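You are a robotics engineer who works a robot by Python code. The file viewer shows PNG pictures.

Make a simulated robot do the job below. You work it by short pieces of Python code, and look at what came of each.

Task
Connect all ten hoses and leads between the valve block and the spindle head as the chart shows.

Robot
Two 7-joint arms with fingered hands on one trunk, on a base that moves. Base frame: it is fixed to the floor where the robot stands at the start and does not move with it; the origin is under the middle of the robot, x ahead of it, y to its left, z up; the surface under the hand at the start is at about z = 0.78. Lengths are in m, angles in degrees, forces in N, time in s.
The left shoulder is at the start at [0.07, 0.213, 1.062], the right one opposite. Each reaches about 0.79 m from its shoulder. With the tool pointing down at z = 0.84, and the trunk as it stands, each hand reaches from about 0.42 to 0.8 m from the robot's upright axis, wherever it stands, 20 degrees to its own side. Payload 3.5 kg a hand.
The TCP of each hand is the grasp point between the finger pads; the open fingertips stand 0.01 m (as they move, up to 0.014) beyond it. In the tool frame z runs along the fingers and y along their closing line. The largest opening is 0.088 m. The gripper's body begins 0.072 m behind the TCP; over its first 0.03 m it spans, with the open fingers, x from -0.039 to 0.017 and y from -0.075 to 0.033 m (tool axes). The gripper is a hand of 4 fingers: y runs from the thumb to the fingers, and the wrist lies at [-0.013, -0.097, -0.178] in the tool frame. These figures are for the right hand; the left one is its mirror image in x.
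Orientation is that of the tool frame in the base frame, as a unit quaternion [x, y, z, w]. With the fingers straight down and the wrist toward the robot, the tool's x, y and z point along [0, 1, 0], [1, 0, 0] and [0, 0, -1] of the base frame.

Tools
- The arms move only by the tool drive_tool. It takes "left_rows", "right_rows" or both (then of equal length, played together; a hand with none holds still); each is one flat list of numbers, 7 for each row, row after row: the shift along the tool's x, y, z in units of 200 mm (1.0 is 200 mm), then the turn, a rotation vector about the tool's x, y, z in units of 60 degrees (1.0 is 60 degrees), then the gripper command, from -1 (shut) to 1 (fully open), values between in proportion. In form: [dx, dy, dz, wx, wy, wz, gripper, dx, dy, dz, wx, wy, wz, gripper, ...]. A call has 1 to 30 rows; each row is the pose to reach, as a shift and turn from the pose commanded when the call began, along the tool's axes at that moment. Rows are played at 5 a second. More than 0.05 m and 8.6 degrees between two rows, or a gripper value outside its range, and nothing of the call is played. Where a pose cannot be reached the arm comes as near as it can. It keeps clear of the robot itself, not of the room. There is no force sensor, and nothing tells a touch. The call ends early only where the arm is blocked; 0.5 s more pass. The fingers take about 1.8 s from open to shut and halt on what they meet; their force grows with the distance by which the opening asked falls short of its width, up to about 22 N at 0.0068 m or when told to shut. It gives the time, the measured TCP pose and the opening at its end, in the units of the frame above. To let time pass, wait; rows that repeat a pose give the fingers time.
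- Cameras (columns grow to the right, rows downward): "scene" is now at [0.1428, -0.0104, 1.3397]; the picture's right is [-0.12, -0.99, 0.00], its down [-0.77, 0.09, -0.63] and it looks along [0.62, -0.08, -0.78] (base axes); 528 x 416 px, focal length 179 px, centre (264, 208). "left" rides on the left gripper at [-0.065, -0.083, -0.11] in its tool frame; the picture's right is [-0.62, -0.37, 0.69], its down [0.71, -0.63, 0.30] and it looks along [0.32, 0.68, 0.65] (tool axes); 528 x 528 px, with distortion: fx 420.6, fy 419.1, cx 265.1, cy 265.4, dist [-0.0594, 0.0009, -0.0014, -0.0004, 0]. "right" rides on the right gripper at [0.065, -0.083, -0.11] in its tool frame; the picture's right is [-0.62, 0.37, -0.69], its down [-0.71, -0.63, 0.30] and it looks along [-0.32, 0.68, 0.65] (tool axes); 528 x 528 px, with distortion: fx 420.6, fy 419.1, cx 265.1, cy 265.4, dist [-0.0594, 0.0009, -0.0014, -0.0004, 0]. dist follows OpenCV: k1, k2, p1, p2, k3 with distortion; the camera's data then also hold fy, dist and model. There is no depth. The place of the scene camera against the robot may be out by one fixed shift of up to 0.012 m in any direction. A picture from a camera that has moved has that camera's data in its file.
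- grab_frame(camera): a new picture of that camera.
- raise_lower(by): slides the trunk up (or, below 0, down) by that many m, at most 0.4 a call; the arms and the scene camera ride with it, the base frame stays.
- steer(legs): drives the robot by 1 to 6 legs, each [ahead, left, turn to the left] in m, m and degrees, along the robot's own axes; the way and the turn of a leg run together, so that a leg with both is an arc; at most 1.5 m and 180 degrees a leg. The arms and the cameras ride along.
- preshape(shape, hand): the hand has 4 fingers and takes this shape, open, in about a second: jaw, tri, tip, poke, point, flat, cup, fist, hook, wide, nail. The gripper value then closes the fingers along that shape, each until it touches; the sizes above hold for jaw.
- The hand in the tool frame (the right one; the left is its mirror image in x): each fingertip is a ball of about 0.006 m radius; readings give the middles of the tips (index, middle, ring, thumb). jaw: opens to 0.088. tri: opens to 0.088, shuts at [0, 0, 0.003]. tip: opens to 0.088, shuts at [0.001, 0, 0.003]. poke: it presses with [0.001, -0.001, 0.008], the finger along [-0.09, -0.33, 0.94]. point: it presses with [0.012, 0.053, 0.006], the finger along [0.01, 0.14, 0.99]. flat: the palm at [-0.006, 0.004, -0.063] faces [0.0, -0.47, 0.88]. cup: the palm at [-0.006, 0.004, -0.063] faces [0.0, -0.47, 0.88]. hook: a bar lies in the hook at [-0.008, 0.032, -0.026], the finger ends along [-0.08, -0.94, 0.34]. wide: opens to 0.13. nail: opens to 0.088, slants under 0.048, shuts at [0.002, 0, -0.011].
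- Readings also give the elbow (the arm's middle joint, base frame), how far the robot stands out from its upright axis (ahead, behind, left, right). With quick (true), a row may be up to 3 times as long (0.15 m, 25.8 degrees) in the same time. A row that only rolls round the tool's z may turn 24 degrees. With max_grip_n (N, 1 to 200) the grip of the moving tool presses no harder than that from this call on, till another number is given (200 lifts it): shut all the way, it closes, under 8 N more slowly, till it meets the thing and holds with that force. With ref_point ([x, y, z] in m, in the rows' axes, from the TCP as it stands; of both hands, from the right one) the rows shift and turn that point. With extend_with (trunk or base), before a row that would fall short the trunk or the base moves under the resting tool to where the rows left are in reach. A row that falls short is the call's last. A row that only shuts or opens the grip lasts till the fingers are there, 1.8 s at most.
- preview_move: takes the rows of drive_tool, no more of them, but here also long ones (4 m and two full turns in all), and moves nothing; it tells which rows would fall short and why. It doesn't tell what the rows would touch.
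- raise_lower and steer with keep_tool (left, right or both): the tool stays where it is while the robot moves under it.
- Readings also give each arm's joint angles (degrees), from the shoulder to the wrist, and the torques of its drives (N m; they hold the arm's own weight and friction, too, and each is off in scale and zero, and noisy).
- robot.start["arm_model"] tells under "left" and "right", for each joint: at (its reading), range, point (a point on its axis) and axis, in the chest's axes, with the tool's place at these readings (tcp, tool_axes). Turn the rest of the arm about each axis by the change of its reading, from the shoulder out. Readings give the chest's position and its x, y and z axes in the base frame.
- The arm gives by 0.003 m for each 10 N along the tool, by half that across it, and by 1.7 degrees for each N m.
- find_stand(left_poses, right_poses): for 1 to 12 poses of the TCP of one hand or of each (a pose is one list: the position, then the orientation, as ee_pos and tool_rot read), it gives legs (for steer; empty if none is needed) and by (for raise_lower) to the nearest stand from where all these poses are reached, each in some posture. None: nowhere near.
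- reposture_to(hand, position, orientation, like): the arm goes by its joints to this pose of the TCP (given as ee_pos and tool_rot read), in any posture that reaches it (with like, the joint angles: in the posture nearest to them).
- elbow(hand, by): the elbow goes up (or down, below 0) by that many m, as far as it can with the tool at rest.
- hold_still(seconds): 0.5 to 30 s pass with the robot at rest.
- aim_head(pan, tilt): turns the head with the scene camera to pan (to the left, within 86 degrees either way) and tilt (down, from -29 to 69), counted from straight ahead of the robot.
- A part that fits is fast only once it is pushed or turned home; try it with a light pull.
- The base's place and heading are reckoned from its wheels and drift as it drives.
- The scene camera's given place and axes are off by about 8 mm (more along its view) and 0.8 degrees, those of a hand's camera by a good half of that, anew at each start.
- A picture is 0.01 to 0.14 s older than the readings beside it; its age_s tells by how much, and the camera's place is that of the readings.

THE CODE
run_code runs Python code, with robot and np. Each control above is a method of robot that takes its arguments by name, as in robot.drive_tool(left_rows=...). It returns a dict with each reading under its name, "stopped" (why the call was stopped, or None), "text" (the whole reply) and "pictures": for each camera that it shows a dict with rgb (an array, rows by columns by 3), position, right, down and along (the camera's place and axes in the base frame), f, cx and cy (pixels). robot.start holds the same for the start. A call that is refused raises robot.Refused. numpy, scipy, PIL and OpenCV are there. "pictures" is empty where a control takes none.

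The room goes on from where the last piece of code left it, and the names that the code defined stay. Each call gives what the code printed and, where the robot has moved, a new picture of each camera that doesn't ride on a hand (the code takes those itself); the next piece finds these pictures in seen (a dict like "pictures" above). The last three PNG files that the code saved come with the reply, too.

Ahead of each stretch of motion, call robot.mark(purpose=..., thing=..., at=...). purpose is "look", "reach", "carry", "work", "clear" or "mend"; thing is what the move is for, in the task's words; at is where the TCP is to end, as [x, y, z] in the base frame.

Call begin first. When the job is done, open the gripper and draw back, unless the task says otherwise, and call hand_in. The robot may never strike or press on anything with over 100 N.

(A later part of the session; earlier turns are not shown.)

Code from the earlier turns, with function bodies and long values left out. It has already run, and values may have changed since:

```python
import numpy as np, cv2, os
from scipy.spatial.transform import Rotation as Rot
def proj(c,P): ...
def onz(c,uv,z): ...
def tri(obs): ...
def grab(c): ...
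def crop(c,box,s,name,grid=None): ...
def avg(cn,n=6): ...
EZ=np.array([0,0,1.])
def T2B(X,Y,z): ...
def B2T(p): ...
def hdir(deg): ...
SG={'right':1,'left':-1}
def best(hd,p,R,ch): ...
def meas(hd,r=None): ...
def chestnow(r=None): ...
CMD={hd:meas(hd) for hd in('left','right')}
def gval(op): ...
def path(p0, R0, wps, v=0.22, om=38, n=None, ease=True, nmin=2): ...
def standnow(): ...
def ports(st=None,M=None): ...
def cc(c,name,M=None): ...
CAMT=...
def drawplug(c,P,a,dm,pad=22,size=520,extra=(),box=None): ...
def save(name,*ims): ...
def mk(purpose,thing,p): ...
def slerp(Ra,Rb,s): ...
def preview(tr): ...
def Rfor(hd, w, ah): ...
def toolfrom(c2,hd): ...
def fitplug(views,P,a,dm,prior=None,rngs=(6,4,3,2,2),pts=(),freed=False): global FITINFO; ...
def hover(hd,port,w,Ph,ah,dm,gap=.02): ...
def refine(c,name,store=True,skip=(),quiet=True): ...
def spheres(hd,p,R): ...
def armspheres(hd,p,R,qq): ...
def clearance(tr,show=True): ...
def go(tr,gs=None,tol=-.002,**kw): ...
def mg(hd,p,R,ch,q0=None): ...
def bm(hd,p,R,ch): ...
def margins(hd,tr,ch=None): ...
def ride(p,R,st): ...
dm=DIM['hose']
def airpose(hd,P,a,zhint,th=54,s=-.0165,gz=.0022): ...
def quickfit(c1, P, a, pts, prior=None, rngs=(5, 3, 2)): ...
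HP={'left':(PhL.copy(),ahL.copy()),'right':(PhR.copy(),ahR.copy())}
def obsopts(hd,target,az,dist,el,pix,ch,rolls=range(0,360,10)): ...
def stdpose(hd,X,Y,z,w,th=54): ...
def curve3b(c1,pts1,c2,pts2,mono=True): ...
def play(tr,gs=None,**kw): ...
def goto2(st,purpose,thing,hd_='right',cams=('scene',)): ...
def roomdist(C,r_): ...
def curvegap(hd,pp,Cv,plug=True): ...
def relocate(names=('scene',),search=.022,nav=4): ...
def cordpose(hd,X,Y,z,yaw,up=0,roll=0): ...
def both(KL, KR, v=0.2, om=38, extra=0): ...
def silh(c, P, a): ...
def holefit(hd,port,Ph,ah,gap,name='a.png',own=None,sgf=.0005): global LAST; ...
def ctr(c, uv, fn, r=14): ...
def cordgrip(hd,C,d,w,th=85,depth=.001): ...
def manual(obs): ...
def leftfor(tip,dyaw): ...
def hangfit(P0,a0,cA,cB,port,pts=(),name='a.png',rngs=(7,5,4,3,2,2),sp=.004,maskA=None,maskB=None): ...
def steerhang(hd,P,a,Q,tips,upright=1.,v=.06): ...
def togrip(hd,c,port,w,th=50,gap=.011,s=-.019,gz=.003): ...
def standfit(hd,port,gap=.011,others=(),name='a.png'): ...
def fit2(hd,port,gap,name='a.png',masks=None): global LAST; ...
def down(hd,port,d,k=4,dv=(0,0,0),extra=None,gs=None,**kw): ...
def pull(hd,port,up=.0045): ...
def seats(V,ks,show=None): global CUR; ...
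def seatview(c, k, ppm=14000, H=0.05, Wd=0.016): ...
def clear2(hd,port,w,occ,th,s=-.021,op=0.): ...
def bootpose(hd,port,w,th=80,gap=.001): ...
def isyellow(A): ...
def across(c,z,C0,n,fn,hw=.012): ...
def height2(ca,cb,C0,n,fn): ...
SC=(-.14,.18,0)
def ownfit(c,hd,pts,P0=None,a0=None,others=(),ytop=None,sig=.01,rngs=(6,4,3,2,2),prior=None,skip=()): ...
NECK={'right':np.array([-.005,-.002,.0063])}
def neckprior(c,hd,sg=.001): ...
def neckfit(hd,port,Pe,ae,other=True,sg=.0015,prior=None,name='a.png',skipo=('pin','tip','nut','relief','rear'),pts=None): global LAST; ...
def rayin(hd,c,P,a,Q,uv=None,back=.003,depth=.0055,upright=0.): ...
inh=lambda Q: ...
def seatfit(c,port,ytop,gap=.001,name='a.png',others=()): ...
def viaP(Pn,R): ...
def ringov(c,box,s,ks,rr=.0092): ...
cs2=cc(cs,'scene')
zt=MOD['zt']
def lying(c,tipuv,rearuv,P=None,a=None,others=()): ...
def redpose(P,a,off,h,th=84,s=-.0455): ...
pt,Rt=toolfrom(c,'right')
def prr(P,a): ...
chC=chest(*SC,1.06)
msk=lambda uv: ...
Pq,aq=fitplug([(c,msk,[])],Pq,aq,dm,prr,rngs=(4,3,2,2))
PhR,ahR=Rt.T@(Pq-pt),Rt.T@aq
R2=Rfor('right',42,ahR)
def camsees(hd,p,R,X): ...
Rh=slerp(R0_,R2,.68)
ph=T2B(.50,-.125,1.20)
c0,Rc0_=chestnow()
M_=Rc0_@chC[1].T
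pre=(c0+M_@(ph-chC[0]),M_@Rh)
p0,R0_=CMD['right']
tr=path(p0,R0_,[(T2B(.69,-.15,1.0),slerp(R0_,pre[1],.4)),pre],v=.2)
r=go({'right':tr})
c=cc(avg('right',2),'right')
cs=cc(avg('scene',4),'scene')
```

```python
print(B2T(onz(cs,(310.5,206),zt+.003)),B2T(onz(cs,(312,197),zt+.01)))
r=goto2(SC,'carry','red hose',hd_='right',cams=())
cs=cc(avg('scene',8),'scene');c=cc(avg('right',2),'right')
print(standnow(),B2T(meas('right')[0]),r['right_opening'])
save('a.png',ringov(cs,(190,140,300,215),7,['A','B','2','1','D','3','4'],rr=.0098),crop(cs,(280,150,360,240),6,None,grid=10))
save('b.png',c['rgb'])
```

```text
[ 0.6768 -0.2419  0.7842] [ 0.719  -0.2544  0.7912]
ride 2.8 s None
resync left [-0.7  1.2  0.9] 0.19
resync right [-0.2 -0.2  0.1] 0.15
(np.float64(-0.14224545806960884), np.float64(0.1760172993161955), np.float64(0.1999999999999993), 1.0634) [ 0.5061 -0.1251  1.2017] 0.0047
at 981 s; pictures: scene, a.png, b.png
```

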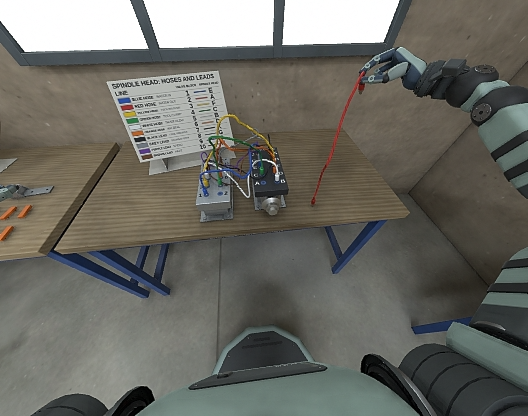

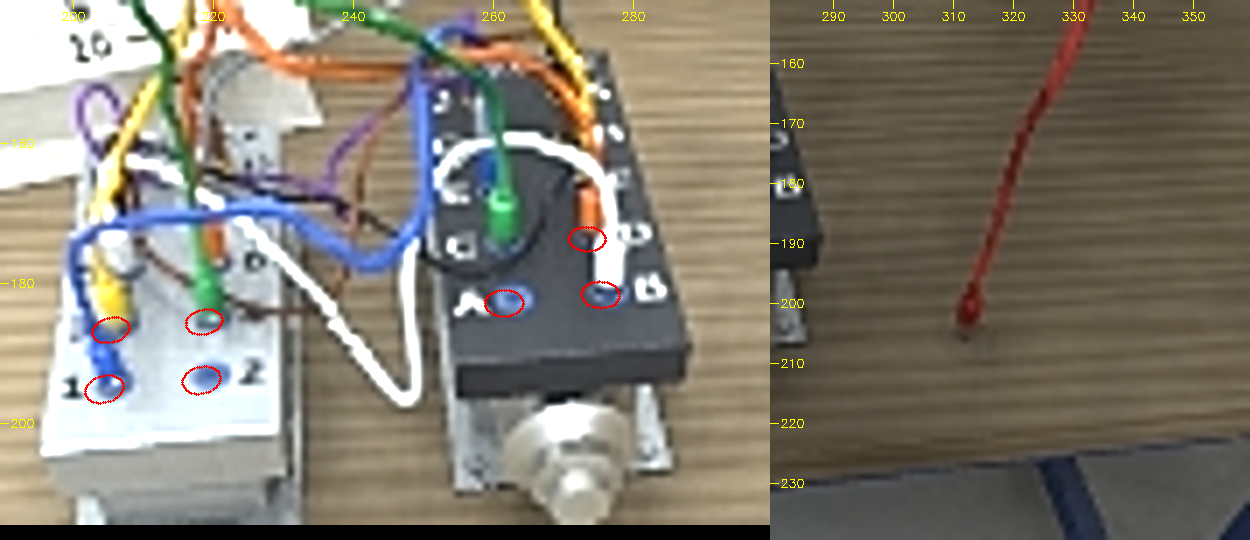

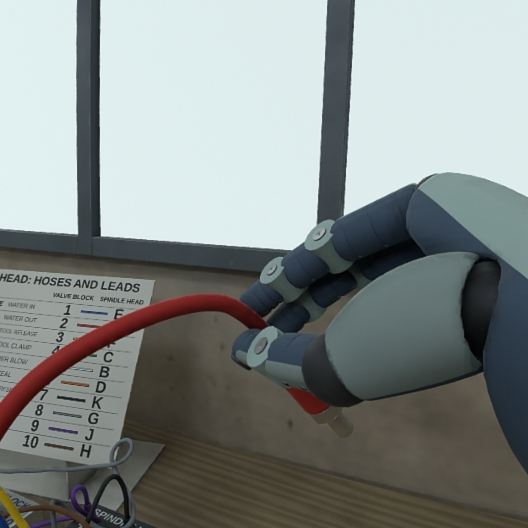

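```python
relocate(('scene',),search=.01,nav=8)
cs=cc(avg('scene',8),'scene')
for z in (.002,.02,.04):print(B2T(onz(cs,(311.5,205.7),zt+z)))
save('a.png',ringov(cs,(190,140,300,215),7,['A','B','2','1','D','3','4'],rr=.0098),crop(cs,(298,185,326,215),18,None,grid=5))
Ty=onz(cs,(311.5,205.7),zt+.004);ch=chestnow()
for w in (-30,-40,-50,-60,-70):
    p,R=airpose('left',Ty+[0,0,.0155],-EZ,hdir(w),th=78,s=-.045,gz=0)
    m_,q=best('left',p,R,ch);d=roomdist(*armspheres('left',p,R,q)) if q is not None else {}
    print(w,m_,{k:round(v*1e3) for k,v in d.items() if v<.04})
```

```text
stand [-0.142  0.176  0.2    1.063] offset [-6.   5.5  0.1  0.1  0.1 22.8] [['A']] res 0.4
[ 0.4456 -0.0698  0.7832]
[ 0.4314 -0.0621  0.8012]
[ 0.4158 -0.0536  0.8212]
-30 None {}
-40 None {}
-50 4.786358359529894 {'spindle': 37, 'table': 38}
-60 11.047636842960985 {'spindle': 29, 'table': 38}
-70 15.811303899178865 {'spindle': 21, 'table': 38, 'nose': 28}
at 981 s; pictures: a.png
```

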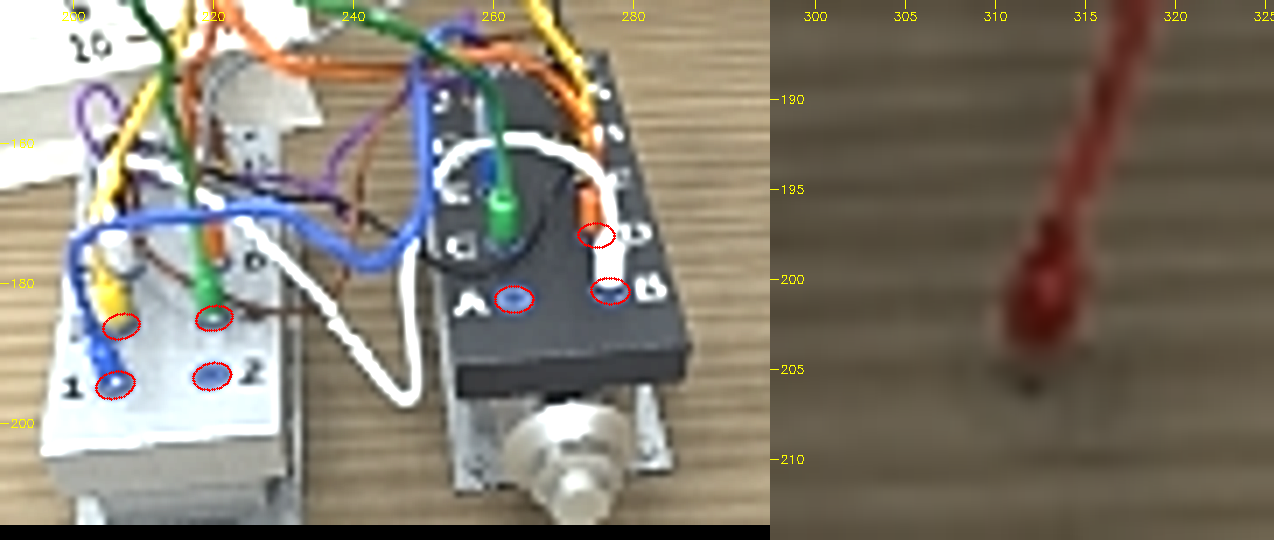

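```python
print([j['range'] for j in robot.start['arm_model']['left']['joints']] if 'joints' in robot.start['arm_model']['left'] else robot.start['arm_model']['left'].keys())
for w in (-55,-65,-75):
  for th in (66,72,78):
    p,R=airpose('left',Ty+[0,0,.0155],-EZ,hdir(w),th=th,s=-.045,gz=0)
    m_,q=best('left',p,R,ch);d=roomdist(*armspheres('left',p,R,q)) if q is not None else {}
    print(w,th,m_ and round(m_),None if q is None else np.degrees(q).round(),{k:round(v*1e3) for k,v in d.items() if v<.04})
```

```text
dict_keys(['at', 'range', 'point', 'axis', 'slides', 'tcp', 'tool_axes'])
-55 66 9 [ 74. -14.  80.  64.   6.  63.  -4.] {'spindle': 34}
-55 72 9 [ 72. -14.  75.  63.  -7.  62.  -7.] {'spindle': 34}
-55 78 8 [ 70. -15.  70.  61. -20.  60. -11.] {'spindle': 35, 'table': 38}
-65 66 14 [76. -9. 78. 67.  5. 51. -6.] {'spindle': 25}
-65 72 14 [74. -9. 74. 67. -8. 50. -9.] {'spindle': 25, 'nose': 39}
-65 78 14 [ 70.  -9.  72.  64. -20.  48. -13.] {'spindle': 25, 'table': 38, 'nose': 39}
-75 66 17 [78. -6. 76. 68.  3. 39. -8.] {'spindle': 20, 'nose': 29}
-75 72 18 [ 75.  -5.  73.  67.  -8.  37. -10.] {'spindle': 19, 'nose': 22}
-75 78 17 [ 72.  -6.  72.  65. -17.  35. -12.] {'spindle': 19, 'table': 38, 'nose': 17}
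at 981 s; pictures: none, as the robot has not moved
```

```python
pG,RG=airpose('left',Ty+[0,0,.0135],-EZ,hdir(-62),th=77,s=-.045,gz=0)
pP=pG-hdir(-45)*.06+[0,0,.012]
p0,R0_=CMD['left']
tr=path(p0,R0_,[(T2B(.30,.33,1.0),slerp(R0_,RG,.5)),(T2B(.325,.07,.895),slerp(R0_,RG,.9)),(pP,RG)],v=.24)
print(margins('left',tr));clearance({'left':tr})
blue=np.array([T2B(*v) for v in[(.45,.14,1.05),(.39,.18,1.02),(.45,.255,.99),(.479,.336,.95)]])
print([curvegap('left',pp,blue,False) for pp in tr])
print(preview({'left':tr}))
```

```text
[7, 2, -99, -99, -99, -99, -99, -99, -99, -99, -99, 8, 14, 16, 18, 26, 24, 23]
rows 18 near: {'l-spindle': (19, 17), 'l-nose': (8, 15)}
[350, 324, 289, 257, 230, 202, 176, 152, 124, 102, 90, 93, 102, 115, 137, 157, 174, 177]
left hand would fall short: row 3, 4, 5, 6, 7, 8, 9, 10, 11, 12, 13, 14, 15, 16, 17, 18 (row 3: joint 4 at its end (1 is at the shoulder); short by 0.031 m and 2.0 degrees; another posture of the arm reaches the last pose; with extend_with the robot looks for a place from which the rows are in reach)
left fingertips at the last pose, as now bent (base frame): [[0.395, -0.146, 0.862], [0.394, -0.143, 0.848], [0.361, -0.098, 0.846], [0.356, -0.151, 0.855]]
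False
at 981 s; pictures: scene
```

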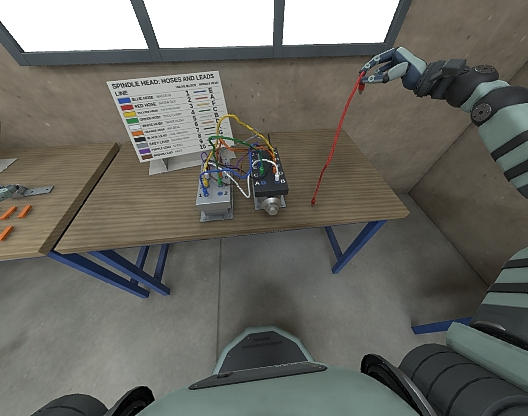

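```python
res=[]
for V1 in [(.37,.48,.98,-45),(.38,.48,.95,-60),(.40,.5,1.0,-55)]:
  for V2 in [(.34,.25,.92,-65),(.33,.25,.90,-75),(.35,.25,.92,-75)]:
    for V3 in [(.345,.05,.905,-65),(.33,.05,.90,-65)]:
        tr=path(p0,R0_,[stdpose('left',*V,th=77) for V in (V1,V2,V3)]+[(pP,RG)],v=.24)
        w_=clearance({'left':tr},show=False)
        res.append((min(margins('left',tr)[1:]),round(min(v for v,i in w_.values())*1e3),min(w_,key=lambda k:w_[k][0]),min(curvegap('left',pp,blue,False) for pp in tr),V1,V2,V3))
for x in sorted(res,key=lambda x:-x[0]):print(x)
```

```text
(13, 13, 'l-nose', 93, (0.4, 0.5, 1.0, -55), (0.33, 0.25, 0.9, -75), (0.345, 0.05, 0.905, -65))
(13, 13, 'l-nose', 77, (0.4, 0.5, 1.0, -55), (0.35, 0.25, 0.92, -75), (0.345, 0.05, 0.905, -65))
(13, 15, 'l-nose', 75, (0.4, 0.5, 1.0, -55), (0.35, 0.25, 0.92, -75), (0.33, 0.05, 0.9, -65))
(12, 15, 'l-nose', 91, (0.4, 0.5, 1.0, -55), (0.33, 0.25, 0.9, -75), (0.33, 0.05, 0.9, -65))
(11, 13, 'l-nose', 92, (0.38, 0.48, 0.95, -60), (0.33, 0.25, 0.9, -75), (0.345, 0.05, 0.905, -65))
(11, 15, 'l-nose', 99, (0.38, 0.48, 0.95, -60), (0.33, 0.25, 0.9, -75), (0.33, 0.05, 0.9, -65))
(11, 13, 'l-nose', 79, (0.38, 0.48, 0.95, -60), (0.35, 0.25, 0.92, -75), (0.345, 0.05, 0.905, -65))
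(11, 15, 'l-nose', 79, (0.38, 0.48, 0.95, -60), (0.35, 0.25, 0.92, -75), (0.33, 0.05, 0.9, -65))
(9, 13, 'l-nose', 92, (0.37, 0.48, 0.98, -45), (0.33, 0.25, 0.9, -75), (0.345, 0.05, 0.905, -65))
(9, 15, 'l-nose', 101, (0.37, 0.48, 0.98, -45), (0.33, 0.25, 0.9, -75), (0.33, 0.05, 0.9, -65))
(9, 13, 'l-nose', 79, (0.37, 0.48, 0.98, -45), (0.35, 0.25, 0.92, -75), (0.345, 0.05, 0.905, -65))
(9, 15, 'l-nose', 81, (0.37, 0.48, 0.98, -45), (0.35, 0.25, 0.92, -75), (0.33, 0.05, 0.9, -65))
(9, 13, 'l-nose', 85, (0.38, 0.48, 0.95, -60), (0.34, 0.25, 0.92, -65), (0.345, 0.05, 0.905, -65))
(9, 15, 'l-nose', 90, (0.38, 0.48, 0.95, -60), (0.34, 0.25, 0.92, -65), (0.33, 0.05, 0.9, -65))
(9, 13, 'l-nose', 86, (0.4, 0.5, 1.0, -55), (0.34, 0.25, 0.92, -65), (0.345, 0.05, 0.905, -65))
(9, 15, 'l-nose', 84, (0.4, 0.5, 1.0, -55), (0.34, 0.25, 0.92, -65), (0.33, 0.05, 0.9, -65))
(8, 15, 'l-nose', 91, (0.37, 0.48, 0.98, -45), (0.34, 0.25, 0.92, -65), (0.33, 0.05, 0.9, -65))
(7, 13, 'l-nose', 85, (0.37, 0.48, 0.98, -45), (0.34, 0.25, 0.92, -65), (0.345, 0.05, 0.905, -65))
at 981 s; pictures: none, as the robot has not moved
```

```python
tr=path(p0,R0_,[stdpose('left',*V,th=77) for V in ((.40,.5,1.0,-55),(.35,.25,.92,-75),(.34,.05,.905,-65))]+[(pP,RG)],v=.24)
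mk('reach','red hose, free plug',pP)
r=go({'left':tr},{'left':[gval(.03)]*len(tr)})
cl=cc(avg('left',3),'left');cs=cc(avg('scene',6),'scene')
print(r['left_opening'],proj(cl,Ty),proj(cl,Ty+[0,0,.055]))
save('a.png',cl['rgb'],crop(cs,(270,170,340,240),7.5,None,grid=10))
```

```text
rows 21 near: {'l-spindle': (19, 20), 'l-nose': (14, 19)}
0.0302 [294.5251 416.8709] [351.069  347.0021]
at 986 s; pictures: scene, a.png
```

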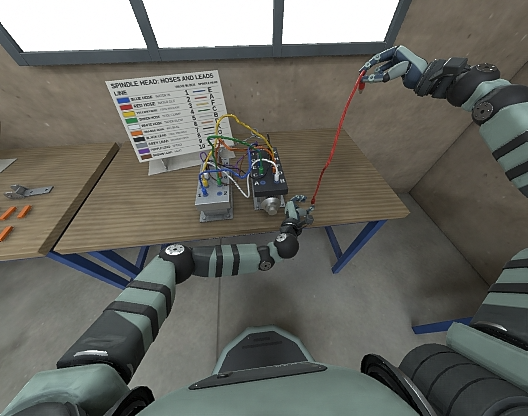

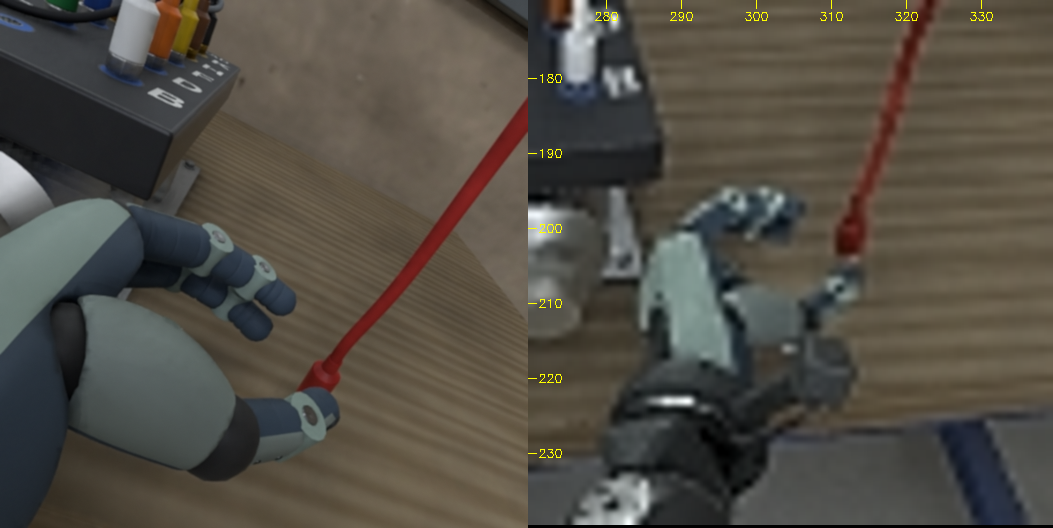

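```python
cs=cc(avg('scene',10),'scene')
A1=crop(cl,(280,290,420,410),5,None,grid=20);A2=crop(cs,(302,180,326,208),21,None,grid=5)
save('a.png',A1,A2)
for u1,u2 in (((322,375),(312.6,200.3)),((333.5,360),(313.4,197.5))):
    X,e=tri([(cl,u1),(cs,u2)]);print(B2T(X)-[0,0,zt],np.array(e)*1e3)
```

```text
[ 0.4428 -0.0662  0.0379] [0.5725 0.5725]
[ 0.4546 -0.0723  0.0402] [0.4753 0.4753]
at 986 s; pictures: a.png
```

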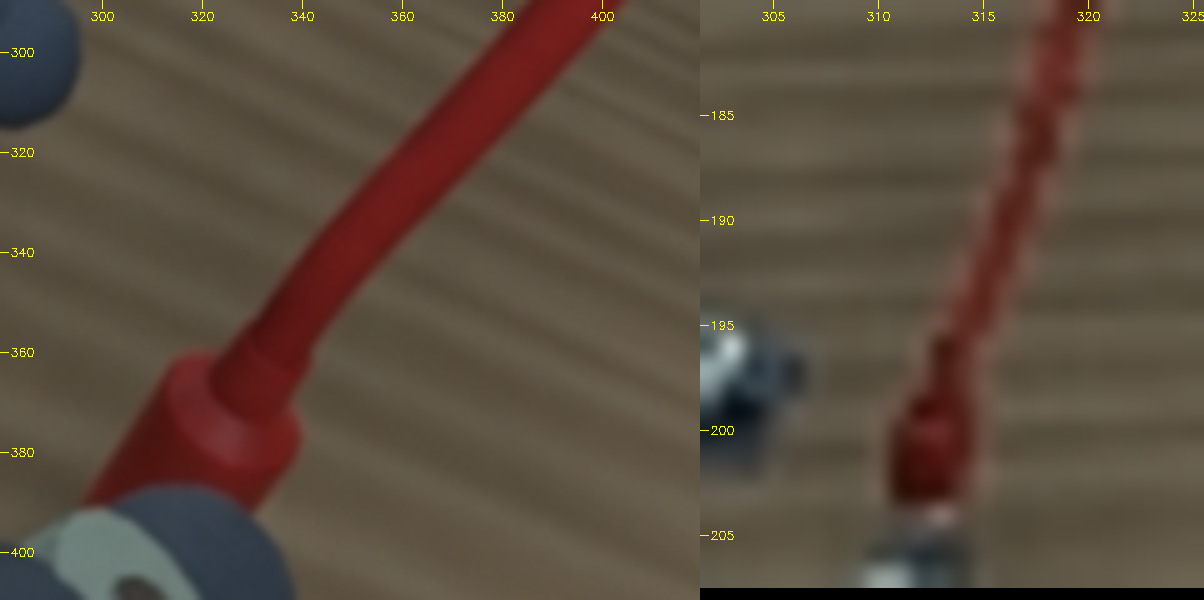

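```python
Tt=onz(cs,(311.8,205.6),zt+.002)
def prs(P,a):
    b=P+a*.012;return np.r_[(b[2]-zt-.0035)/.002,(proj(cs,b)-[311.8,205.2])/.6]
a0=-EZ.copy();P0=Tt+[0,0,.0135]
Pq,aq=quickfit(cl,P0,a0,[(-.0275,(325,372)),(-.0375,(335,357))])
mskl=lambda uv:(uv[:,1]>385)
PY,aY=fitplug([(cl,mskl,['pin','tip','nut','ring']),(cs,lambda uv:uv[:,1]>203,['pin','tip','nut','ring'])],Pq,aq,dm,prs,rngs=(5,3,2,2))
print(B2T(PY)-[0,0,zt],np.degrees(B2T(aY)[:2]),B2T(PY-aY*.045)-[0,0,zt],FITINFO)
save('a.png',drawplug(cl,PY,aY,dm,25,600),drawplug(cs,PY,aY,dm,6,600))
```

```text
[ 0.4461 -0.0698  0.0135] [ 7.4476 -7.673 ] [ 0.4402 -0.0638  0.0578] [25, 35]
at 986 s; pictures: a.png
```

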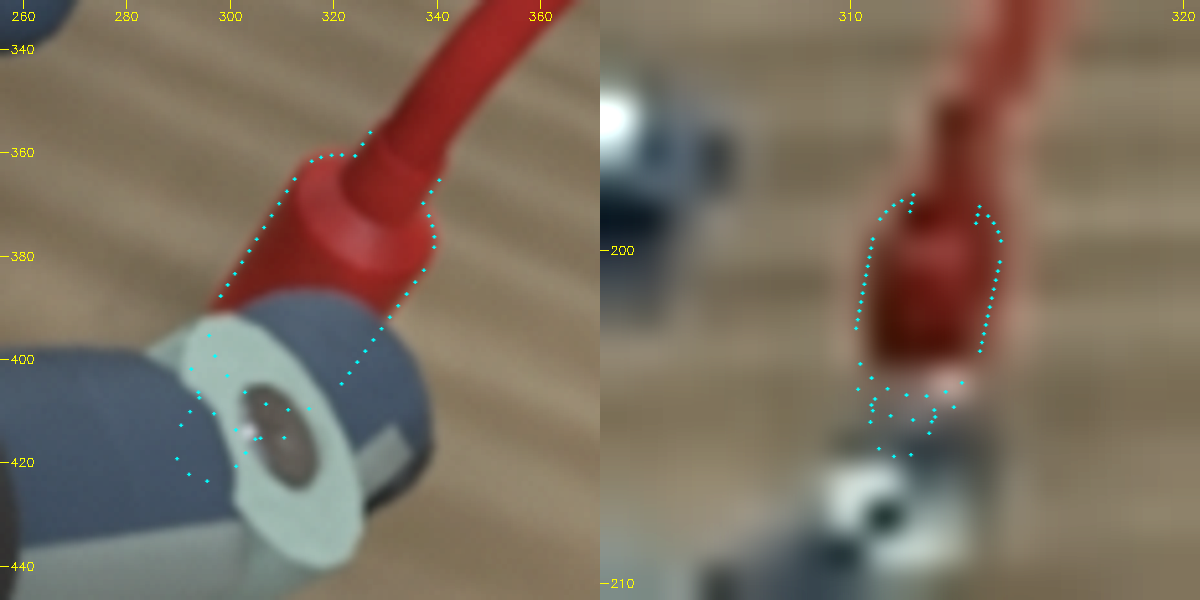

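```python
pG,RG=airpose('left',PY,aY,hdir(-62),th=75,s=-.0455,gz=0)
p0,R0_=CMD['left'];give=meas('left')[0]-p0;print(give*1e3)
tr=path(p0,R0_,[(pG-RG[:,2]*.022,RG),(pG,RG)],v=.08)
mk('reach','red hose, free plug',pG)
r=go({'left':tr},{'left':[gval(v) for v in np.interp(range(len(tr)),[0,len(tr)-1],[.028,.02])]},max_grip_n=13)
cl=cc(avg('left',3),'left');cs=cc(avg('scene',6),'scene')
pt,Rt=toolfrom(cl,'left');print(Rt.T@(PY-aY*.0455-pt)*1e3,np.array(r['left_fingertips']))
save('a.png',cl['rgb'],drawplug(cl,PY,aY,dm,40,528),drawplug(cs,PY,aY,dm,12,528))
```

```text
[0.4573 0.4602 0.4787]
rows 6 near: {'l-spindle': (10, 1), 'l-table': (14, 5), 'l-nose': (14, 1)}
[-0.8171 -0.9409 -0.6936] [[-0.007   0.0154  0.0036]
 [ 0.0082  0.0161  0.0035]
 [ 0.0213 -0.0063 -0.0466]
 [-0.0003 -0.0177  0.0039]]
at 988 s; pictures: scene, a.png
```

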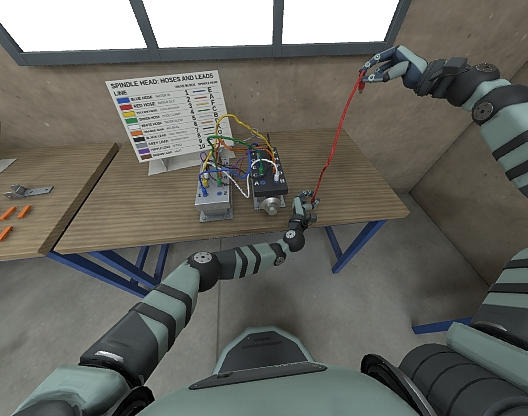

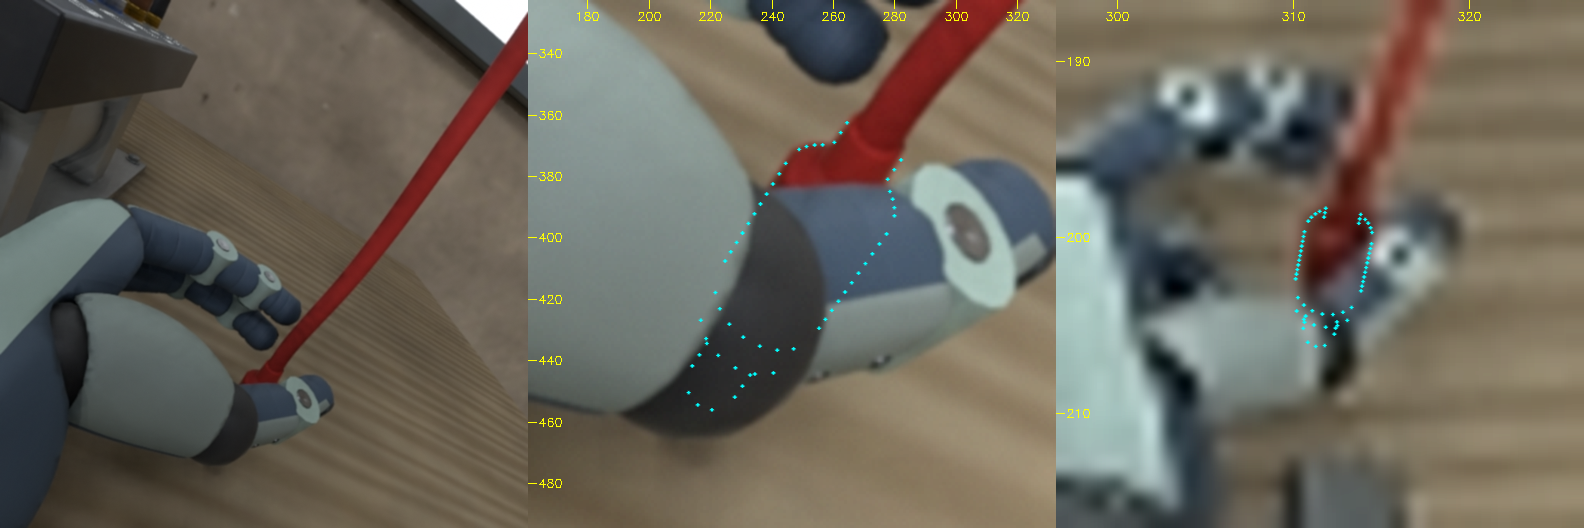

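```python
p0,R0_=CMD['left'];p1=p0-R0_[:,2]*.0007
mk('reach','red hose, free plug',p1)
r=play({'left':[(p1,R0_)]*4},{'left':[gval(.012),gval(.005),-1,-1]},max_grip_n=13)
print(r['left_opening'],np.array(r['left_fingertips']))
cl=cc(avg('left',3),'left')
save('a.png',cl['rgb'],crop(cl,(180,300,340,500),3.5,None,grid=20))
```

```text
0.0 [[-0.0073  0.0015  0.0039]
 [ 0.0076  0.0075  0.0035]
 [ 0.0211 -0.0059 -0.0472]
 [-0.0007 -0.0092  0.0044]]
at 991 s; pictures: scene, a.png
```

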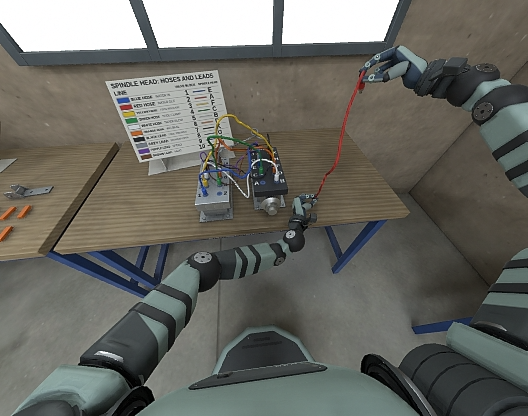

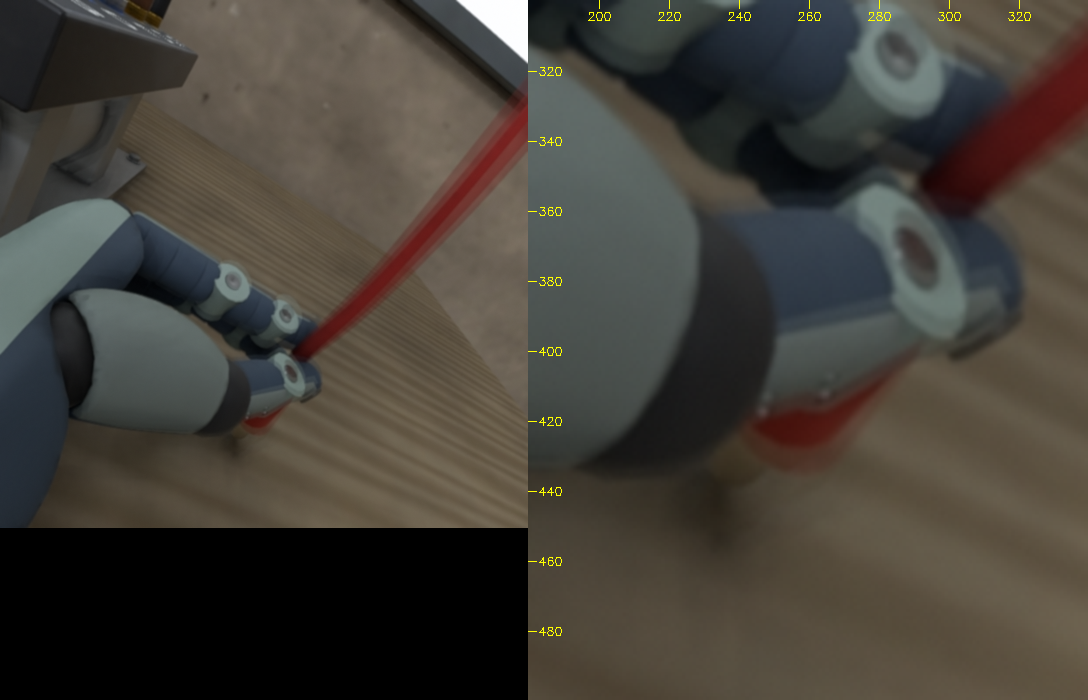

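```python
cl=cc(grab('left'),'left');cl2=cc(grab('left'),'left');print(np.abs(cl['rgb'].astype(int)-cl2['rgb']).mean())
cl=cc(avg('left',4),'left')
A=crop(cl,(190,340,330,480),5,None,grid=20)
save('a.png',cl['rgb'],np.clip(A*1.7,0,255).astype(np.uint8))
```

```text
4.102344467401285
at 991 s; pictures: a.png
```

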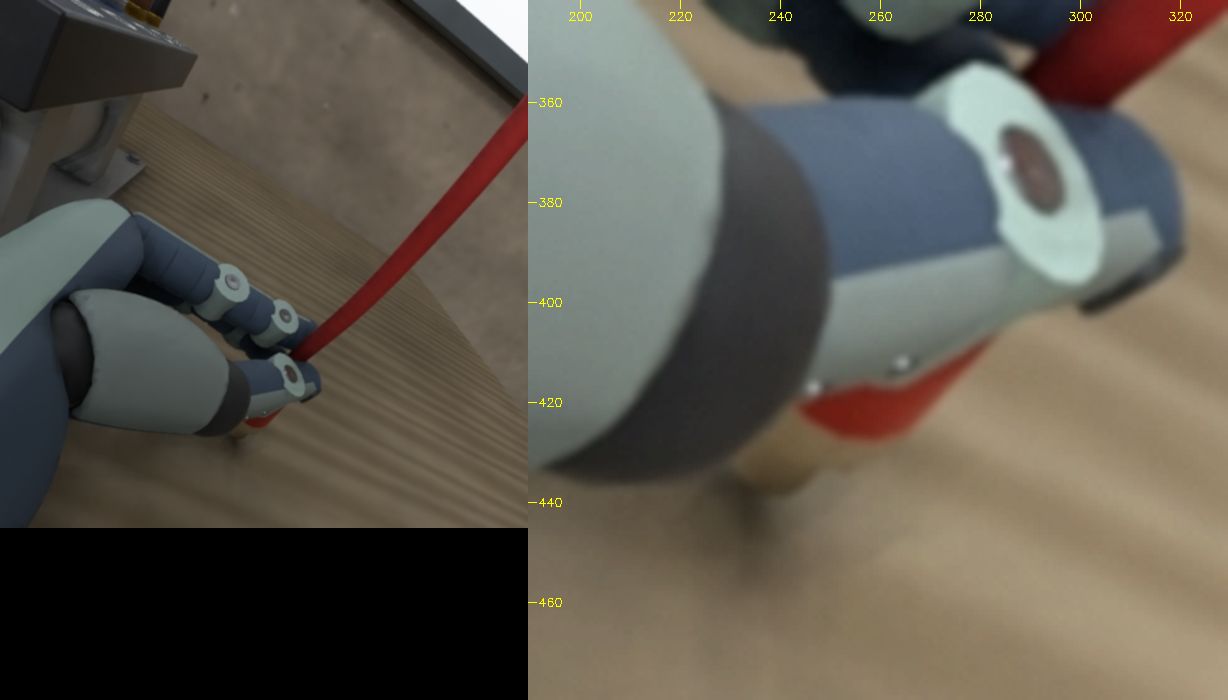

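```python
pt,Rt=toolfrom(cl,'left')
Pq,aq=quickfit(cl,PY,aY,[(.0155,(237,436.5)),(-.006,(256.5,414))])
def prl(P,a):
    g=Rt.T@(P-a*.045-pt);return np.r_[(g[1]+.002)/.0015,(g[2]-.001)/.003,g[0]/.003]
mskl=lambda uv:(uv[:,1]<np.interp(uv[:,0],[225,245,262,285,300],[438,421,417,406,402]))
Pq,aq=fitplug([(cl,mskl,[])],Pq,aq,dm,prl,rngs=(4,3,2,2))
PhL,ahL=Rt.T@(Pq-pt),Rt.T@aq
print(PhL*1e3,ahL,np.degrees(np.arctan2(ahL[0],ahL[2])),(PhL-ahL*.0375)*1e3,FITINFO,B2T(Pq+aq*.0155)-[0,0,zt])
save('a.png',drawplug(cl,Pq,aq,dm,30,600))
for w in (-20,-30,-40,-50,-60):
    R=Rfor('left',w,ahL);p=ports()['A']+[0,0,-.003]-R@PhL
    m_,q=best('left',p,R,chestnow());d=roomdist(*armspheres('left',p,R,q)) if q is not None else {}
    print(w,m_ and round(m_),{k:round(v*1e3) for k,v in d.items() if v<.03},curvegap('left',(p+[0,0,.035],R),blue,False))
```

```text
[40.271   3.2907 20.0463] [0.9232 0.1425 0.3569] 68.86543036199426 [ 5.6502 -2.0517  6.6632] [19] [ 0.4582 -0.0783  0.0012]
-20 None {} 15
-30 9 {'spindle': 20, 'plugs': 25} 18
-40 20 {'spindle': 20, 'plugs': 21} 1
-50 36 {'spindle': 21, 'plugs': 18} -14
-60 43 {'spindle': 21, 'plugs': 15} -18
at 991 s; pictures: a.png
```

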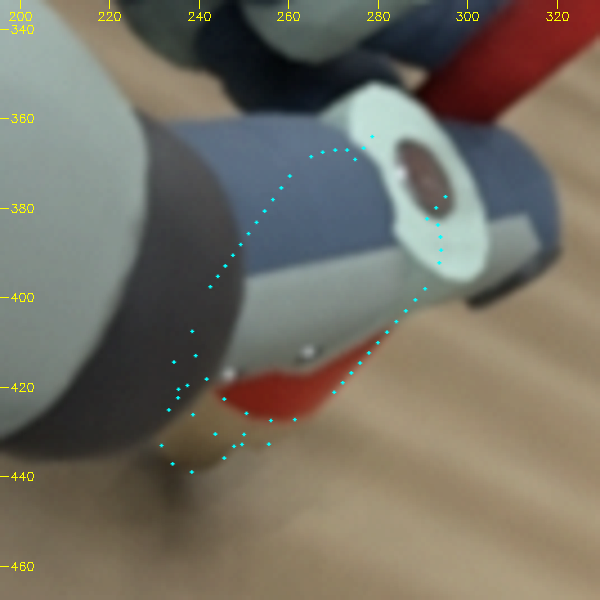

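```python
HP['left']=(PhL,ahL);NECK['left']=PhL-ahL*.0375
QA=ports()['A'];ch=chestnow();WA=-38
pAh,RAh=hover('left','A',WA,PhL,ahL,dm,gap=.016)
Rn=CMD['right'][1];pn=CMD['right'][0];res=[]
ang=lambda A,B:np.degrees(Rot.from_matrix(A.T@B).magnitude())
SL=armspheres('left',pAh,RAh,best('left',pAh,RAh,ch)[1])
for az in (-135,-120,-105):
  for el in (20,30,40):
    for dist in (.30,.37,.45):
      for pix in ((90,420),(200,470),(100,120),(330,90),(60,250)):
        for p,R in obsopts('right',QA+[0,0,.02],az,dist,el,pix,ch,rolls=range(0,360,15)):
            cost=ang(Rn,R)+ang(R,R2)
            if cost>100:continue
            m_=mg('right',p,R,ch)
            if m_<15:continue
            C,r_=spheres('right',p,R);d=min(roomdist(C,r_).values());g=(np.linalg.norm(C[:,None]-SL[0][None],axis=2)-r_[:,None]-SL[1][None]).min()
            if d<.04 or g<.05:continue
            res.append((round(cost),az,el,dist,pix,m_,round(d*1e3),round(g*1e3),B2T(p).round(2),B2T(-R@ahR).round(2),p,R))
res.sort(key=lambda x:x[0]);print(ang(Rn,R2),len(res))
for x in res[:25]:print(x[:-2])
```

```text
52.2509744624415 296
(54, -135, 20, 0.3, (90, 420), 32, 91, 124, array([ 0.42, -0.02,  0.97]), array([-0.3 ,  0.19,  0.93]))
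(54, -135, 20, 0.37, (90, 420), 24, 156, 172, array([ 0.37, -0.07,  0.99]), array([-0.3 ,  0.19,  0.93]))
(54, -135, 20, 0.45, (90, 420), 20, 227, 214, array([ 0.32, -0.12,  1.02]), array([-0.3 ,  0.19,  0.93]))
(54, -135, 30, 0.3, (90, 420), 32, 106, 112, array([ 0.43, -0.01,  1.  ]), array([-0.28,  0.36,  0.89]))
(54, -135, 30, 0.37, (90, 420), 26, 171, 150, array([ 0.39, -0.05,  1.04]), array([-0.28,  0.36,  0.89]))
(54, -135, 30, 0.45, (90, 420), 23, 245, 192, array([ 0.34, -0.1 ,  1.08]), array([-0.28,  0.36,  0.89]))
(56, -135, 20, 0.3, (90, 420), 36, 96, 117, array([ 0.42, -0.02,  0.98]), array([-0.48,  0.31,  0.82]))
(56, -135, 20, 0.37, (90, 420), 28, 160, 164, array([ 0.37, -0.06,  1.01]), array([-0.48,  0.31,  0.82]))
(56, -135, 20, 0.45, (90, 420), 24, 235, 211, array([ 0.32, -0.12,  1.04]), array([-0.48,  0.31,  0.82]))
(56, -135, 30, 0.3, (90, 420), 27, 102, 118, array([ 0.42, -0.02,  0.99]), array([-0.09,  0.24,  0.97]))
(56, -135, 30, 0.37, (90, 420), 20, 165, 157, array([ 0.38, -0.06,  1.02]), array([-0.09,  0.24,  0.97]))
(56, -135, 30, 0.45, (90, 420), 17, 240, 198, array([ 0.33, -0.11,  1.06]), array([-0.09,  0.24,  0.97]))
(58, -135, 20, 0.3, (90, 420), 27, 87, 130, array([ 0.41, -0.03,  0.96]), array([-0.13,  0.04,  0.99]))
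(58, -135, 20, 0.37, (90, 420), 20, 150, 173, array([ 0.37, -0.07,  0.98]), array([-0.13,  0.04,  0.99]))
(58, -135, 20, 0.45, (90, 420), 16, 217, 215, array([ 0.31, -0.12,  1.01]), array([-0.13,  0.04,  0.99]))
(62, -135, 30, 0.3, (90, 420), 22, 97, 121, array([ 0.42, -0.02,  0.98]), array([0.09, 0.08, 0.99]))
(62, -135, 30, 0.3, (200, 470), 35, 102, 90, array([0.42, 0.02, 1.02]), array([-0.33,  0.11,  0.94]))
(62, -135, 30, 0.37, (90, 420), 15, 159, 160, array([ 0.37, -0.06,  1.01]), array([0.09, 0.08, 0.99]))
(62, -135, 30, 0.37, (200, 470), 27, 168, 119, array([ 0.38, -0.03,  1.05]), array([-0.33,  0.11,  0.94]))
(62, -135, 30, 0.45, (200, 470), 23, 243, 165, array([ 0.33, -0.07,  1.09]), array([-0.33,  0.11,  0.94]))
(62, -135, 40, 0.3, (200, 470), 31, 103, 85, array([0.44, 0.02, 1.03]), array([-0.07,  0.14,  0.99]))
(62, -135, 40, 0.37, (200, 470), 25, 170, 100, array([ 0.4 , -0.01,  1.08]), array([-0.07,  0.14,  0.99]))
(62, -135, 40, 0.45, (200, 470), 23, 248, 150, array([ 0.35, -0.06,  1.13]), array([-0.07,  0.14,  0.99]))
(63, -135, 30, 0.3, (200, 470), 30, 98, 95, array([0.42, 0.01, 1.01]), array([-0.16, -0.01,  0.99]))
(63, -135, 30, 0.37, (200, 470), 22, 166, 125, array([ 0.38, -0.03,  1.05]), array([-0.16, -0.01,  0.99]))
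at 991 s; pictures: none, as the robot has not moved
```

```python
Wc=curve3b(cs,[(276.5,174),(276,167),(271,161.5),(263,159.5),(255,161.5),(251,166),(249,175),(248.5,188),(247,197)],cs2,[(217.5,234),(216,228),(212,220),(204,211.5),(196,209),(188,213),(183,221),(181.5,232),(182,243),(184,250)])
for x in Wc:print(B2T(x[:3]).round(3),round(x[3]*1e3,1))
Bc=curve3b(cs,[(204.5,189),(201,180),(200.5,174),(206,171),(216,170),(226,169),(234,172),(242,177),(248,173),(250,165),(249.5,152),(250,145),(255,143.5)],cs2,[(126,240),(118,234),(111,229),(118,227.5),(128,229),(137,233),(142,241),(146,249),(151,243),(154,230),(160,212),(168,201),(180,193),(190,192),(199,197)])
print()
for x in Bc:print(B2T(x[:3]).round(3),round(x[3]*1e3,1))
```

```text
[0.475 0.074 0.935] 0.1
[0.48  0.077 0.961] 0.1
[0.496 0.092 0.972] 0.0
[0.518 0.116 0.966] 0.1
[0.527 0.143 0.953] 0.0
[0.507 0.159 0.951] 0.0
[0.483 0.168 0.932] 0.1
[0.458 0.174 0.896] 0.1
[0.459 0.183 0.851] 2.0

[0.467 0.326 0.901] 2.5
[0.466 0.325 0.94 ] 0.0
[0.465 0.319 0.966] 0.0
[0.453 0.296 0.986] 0.0
[0.448 0.265 0.991] 0.0
[0.431 0.232 1.005] 0.2
[0.413 0.209 1.008] 0.0
[0.388 0.187 1.009] 0.1
[0.378 0.17  1.031] 0.7
[0.397 0.162 1.04 ] 0.1
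[0.441 0.161 1.05 ] 0.1
[0.487 0.157 1.043] 0.0
[0.534 0.14  1.018] 0.0
at 991 s; pictures: none, as the robot has not moved
```

```python
WA=-37
pAh,RAh=hover('left','A',WA,PhL,ahL,dm,gap=.014)
cands=[(ang(Rn,R)+ang(R,R2),p,R) for p,R in obsopts('right',QA+[0,0,.02],-135,24,.35,(90,420),ch,rolls=range(0,360,5))]
_,pRw,RRw=min(cands,key=lambda x:x[0]);print(_,B2T(pRw),mg('right',pRw,RRw,ch))
pl,Rl=CMD['left']
KL=[(T2B(.425,-.05,.905),slerp(Rl,RAh,.3)),(T2B(.415,.03,.97),slerp(Rl,RAh,.8)),(T2B(.45,.108,.978),RAh),(pAh,RAh)]
KR=[(pn+(pRw-pn)*s,slerp(Rn,RRw,s)) for s in (.1,.4,.8,1)]
trL,trR=both(KL,KR,v=[.14,.18,.15,.08])
tr={'left':trL,'right':trR};clearance(tr);print(preview(tr),margins('left',trL),margins('right',trR))
print([curvegap('left',pp,Bc[:,:3],False) for pp in trL]);print([curvegap('left',pp,Wc[:,:3],False) for pp in trL])
print([round(np.linalg.norm(B2T(p+R@PhL-ports()['B'])[:2])*1e3) for p,R in trL])
```

```text
71.3239256215927 [-16.348  -16.7877   1.0574] -99
rows 897 near: {'l-spindle': (24, 0), 'l-table': (15, 0)}
Traceback (most recent call last):
  File "code572", line 9, in <module>
    tr={'left':trL,'right':trR};clearance(tr);print(preview(tr),margins('left',trL),margins('right',trR))
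                                                    ~~~~~~~^^^^
  File "code18", line 7, in preview
    t=robot.preview_move(**kw)['text'];ok=t.startswith('every row')
      ~~~~~~~~~~~~~~~~~~^^^^^^
Refused: -8.270494714352365 is not a number from -7.5 to 7.5
at 991 s; pictures: none, as the robot has not moved
```

```python
cands=[(ang(Rn,R)+ang(R,R2),p,R) for p,R in obsopts('right',QA+[0,0,.02],-135,.35,24,(90,420),ch,rolls=range(0,360,5))]
_,pRw,RRw=min(cands,key=lambda x:x[0]);print(_,B2T(pRw),mg('right',pRw,RRw,ch))
KR=[(pn+(pRw-pn)*s,slerp(Rn,RRw,s)) for s in (.1,.4,.8,1)]
trL,trR=both(KL,KR,v=[.14,.18,.15,.08])
tr={'left':trL,'right':trR};clearance(tr);print(preview(tr),margins('left',trL),margins('right',trR))
print([curvegap('left',pp,Bc[:,:3],False) for pp in trL]);print([curvegap('left',pp,Wc[:,:3],False) for pp in trL])
print([round(np.linalg.norm(B2T(p+R@PhL-ports()['B'])[:2])*1e3) for p,R in trL])
```

```text
52.54132620946365 [ 0.3904 -0.0471  1.013 ] 29
rows 14 near: {'l-spindle': (25, 3), 'l-table': (23, 0)}
True [12, 13, 14, 16, 19, 22, 20, 19, 19, 20, 22, 24, 26, 27] [50, 50, 51, 52, 53, 55, 51, 44, 39, 35, 32, 30, 29, 29]
[199, 190, 176, 158, 124, 88, 62, 37, 18, 11, 12, 2, -3, -4]
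[97, 86, 73, 64, 56, 49, 44, 33, 33, 34, 29, 22, 14, 12]
[151, 151, 145, 135, 114, 91, 74, 57, 46, 44, 44, 47, 49, 50]
at 991 s; pictures: scene
```

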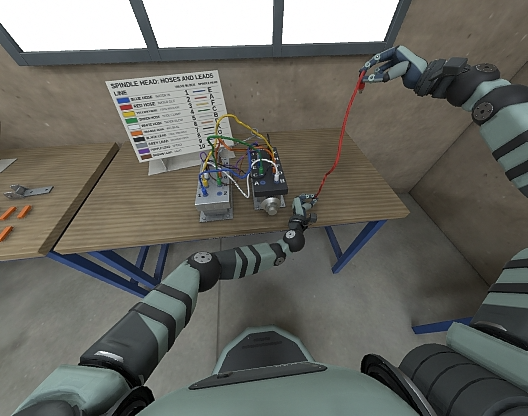

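```python
WA=-34
pAh,RAh=hover('left','A',WA,PhL,ahL,dm,gap=.014)
KL=[(T2B(.425,-.05,.905),slerp(Rl,RAh,.25)),(T2B(.415,.03,.968),slerp(Rl,RAh,.7)),(T2B(.45,.108,.975),RAh),(pAh,RAh)]
trL,trR=both(KL,KR,v=[.12,.16,.13,.07])
print(margins('left',trL),[curvegap('left',pp,Bc[:,:3],False) for pp in trL])
mk('carry','red hose to port A',pAh)
r=go({'left':trL,'right':trR})
print(r['left_opening'],r['right_opening'])
own=avg('left',3);ob=avg('right',3)
save('a.png',own['rgb'],ob['rgb'])
```

```text
[12, 13, 14, 15, 17, 20, 23, 21, 19, 18, 17, 18, 20, 21, 23, 23] [200, 193, 182, 167, 147, 114, 84, 63, 43, 25, 14, 13, 14, 6, 2, 0]
rows 16 near: {'l-spindle': (25, 3), 'l-table': (21, 0)}
0.0 0.0047
at 995 s; pictures: scene, a.png
```

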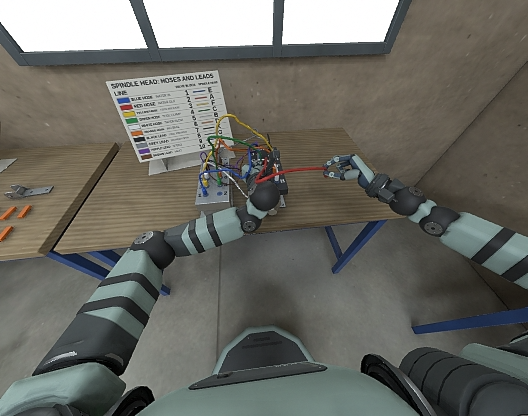

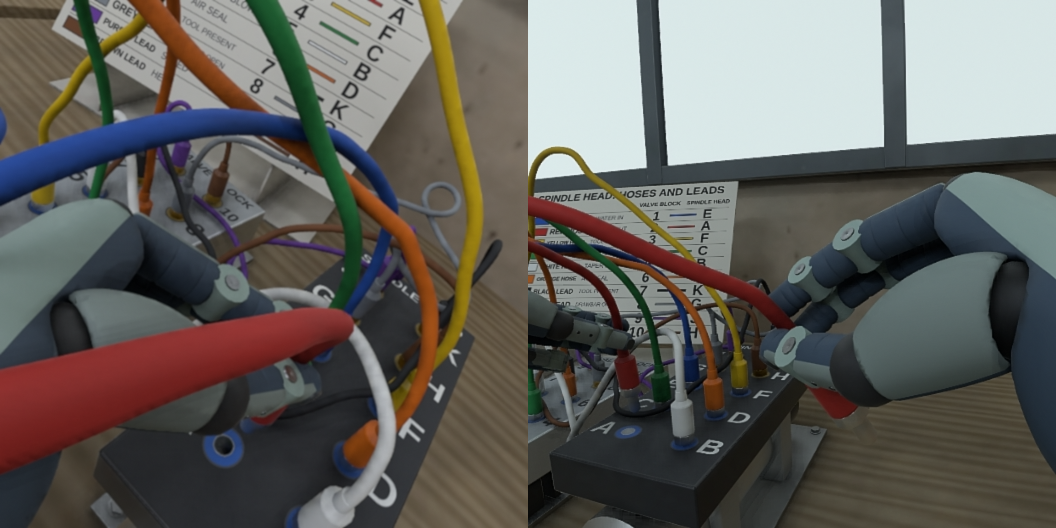

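```python
cs=cc(avg('scene',6),'scene')
c=refine(own,'left',False);cb=refine(ob,'right',False);Q=ports()['A']
pt,Rt=toolfrom(c,'left');Pe=pt+Rt@PhL;ae=Rt@ahL
save('b.png',crop(cs,(225,130,345,230),7,None,grid=20))
save('a.png',drawplug(c,Pe,ae,dm,25,640,extra=[Q]),drawplug(cb,Pe,ae,dm,20,640,extra=[Q]))
```

```text
l:A 2.3mm/0.0px r:A 2.1mm/0.0px
at 995 s; pictures: b.png, a.png
```

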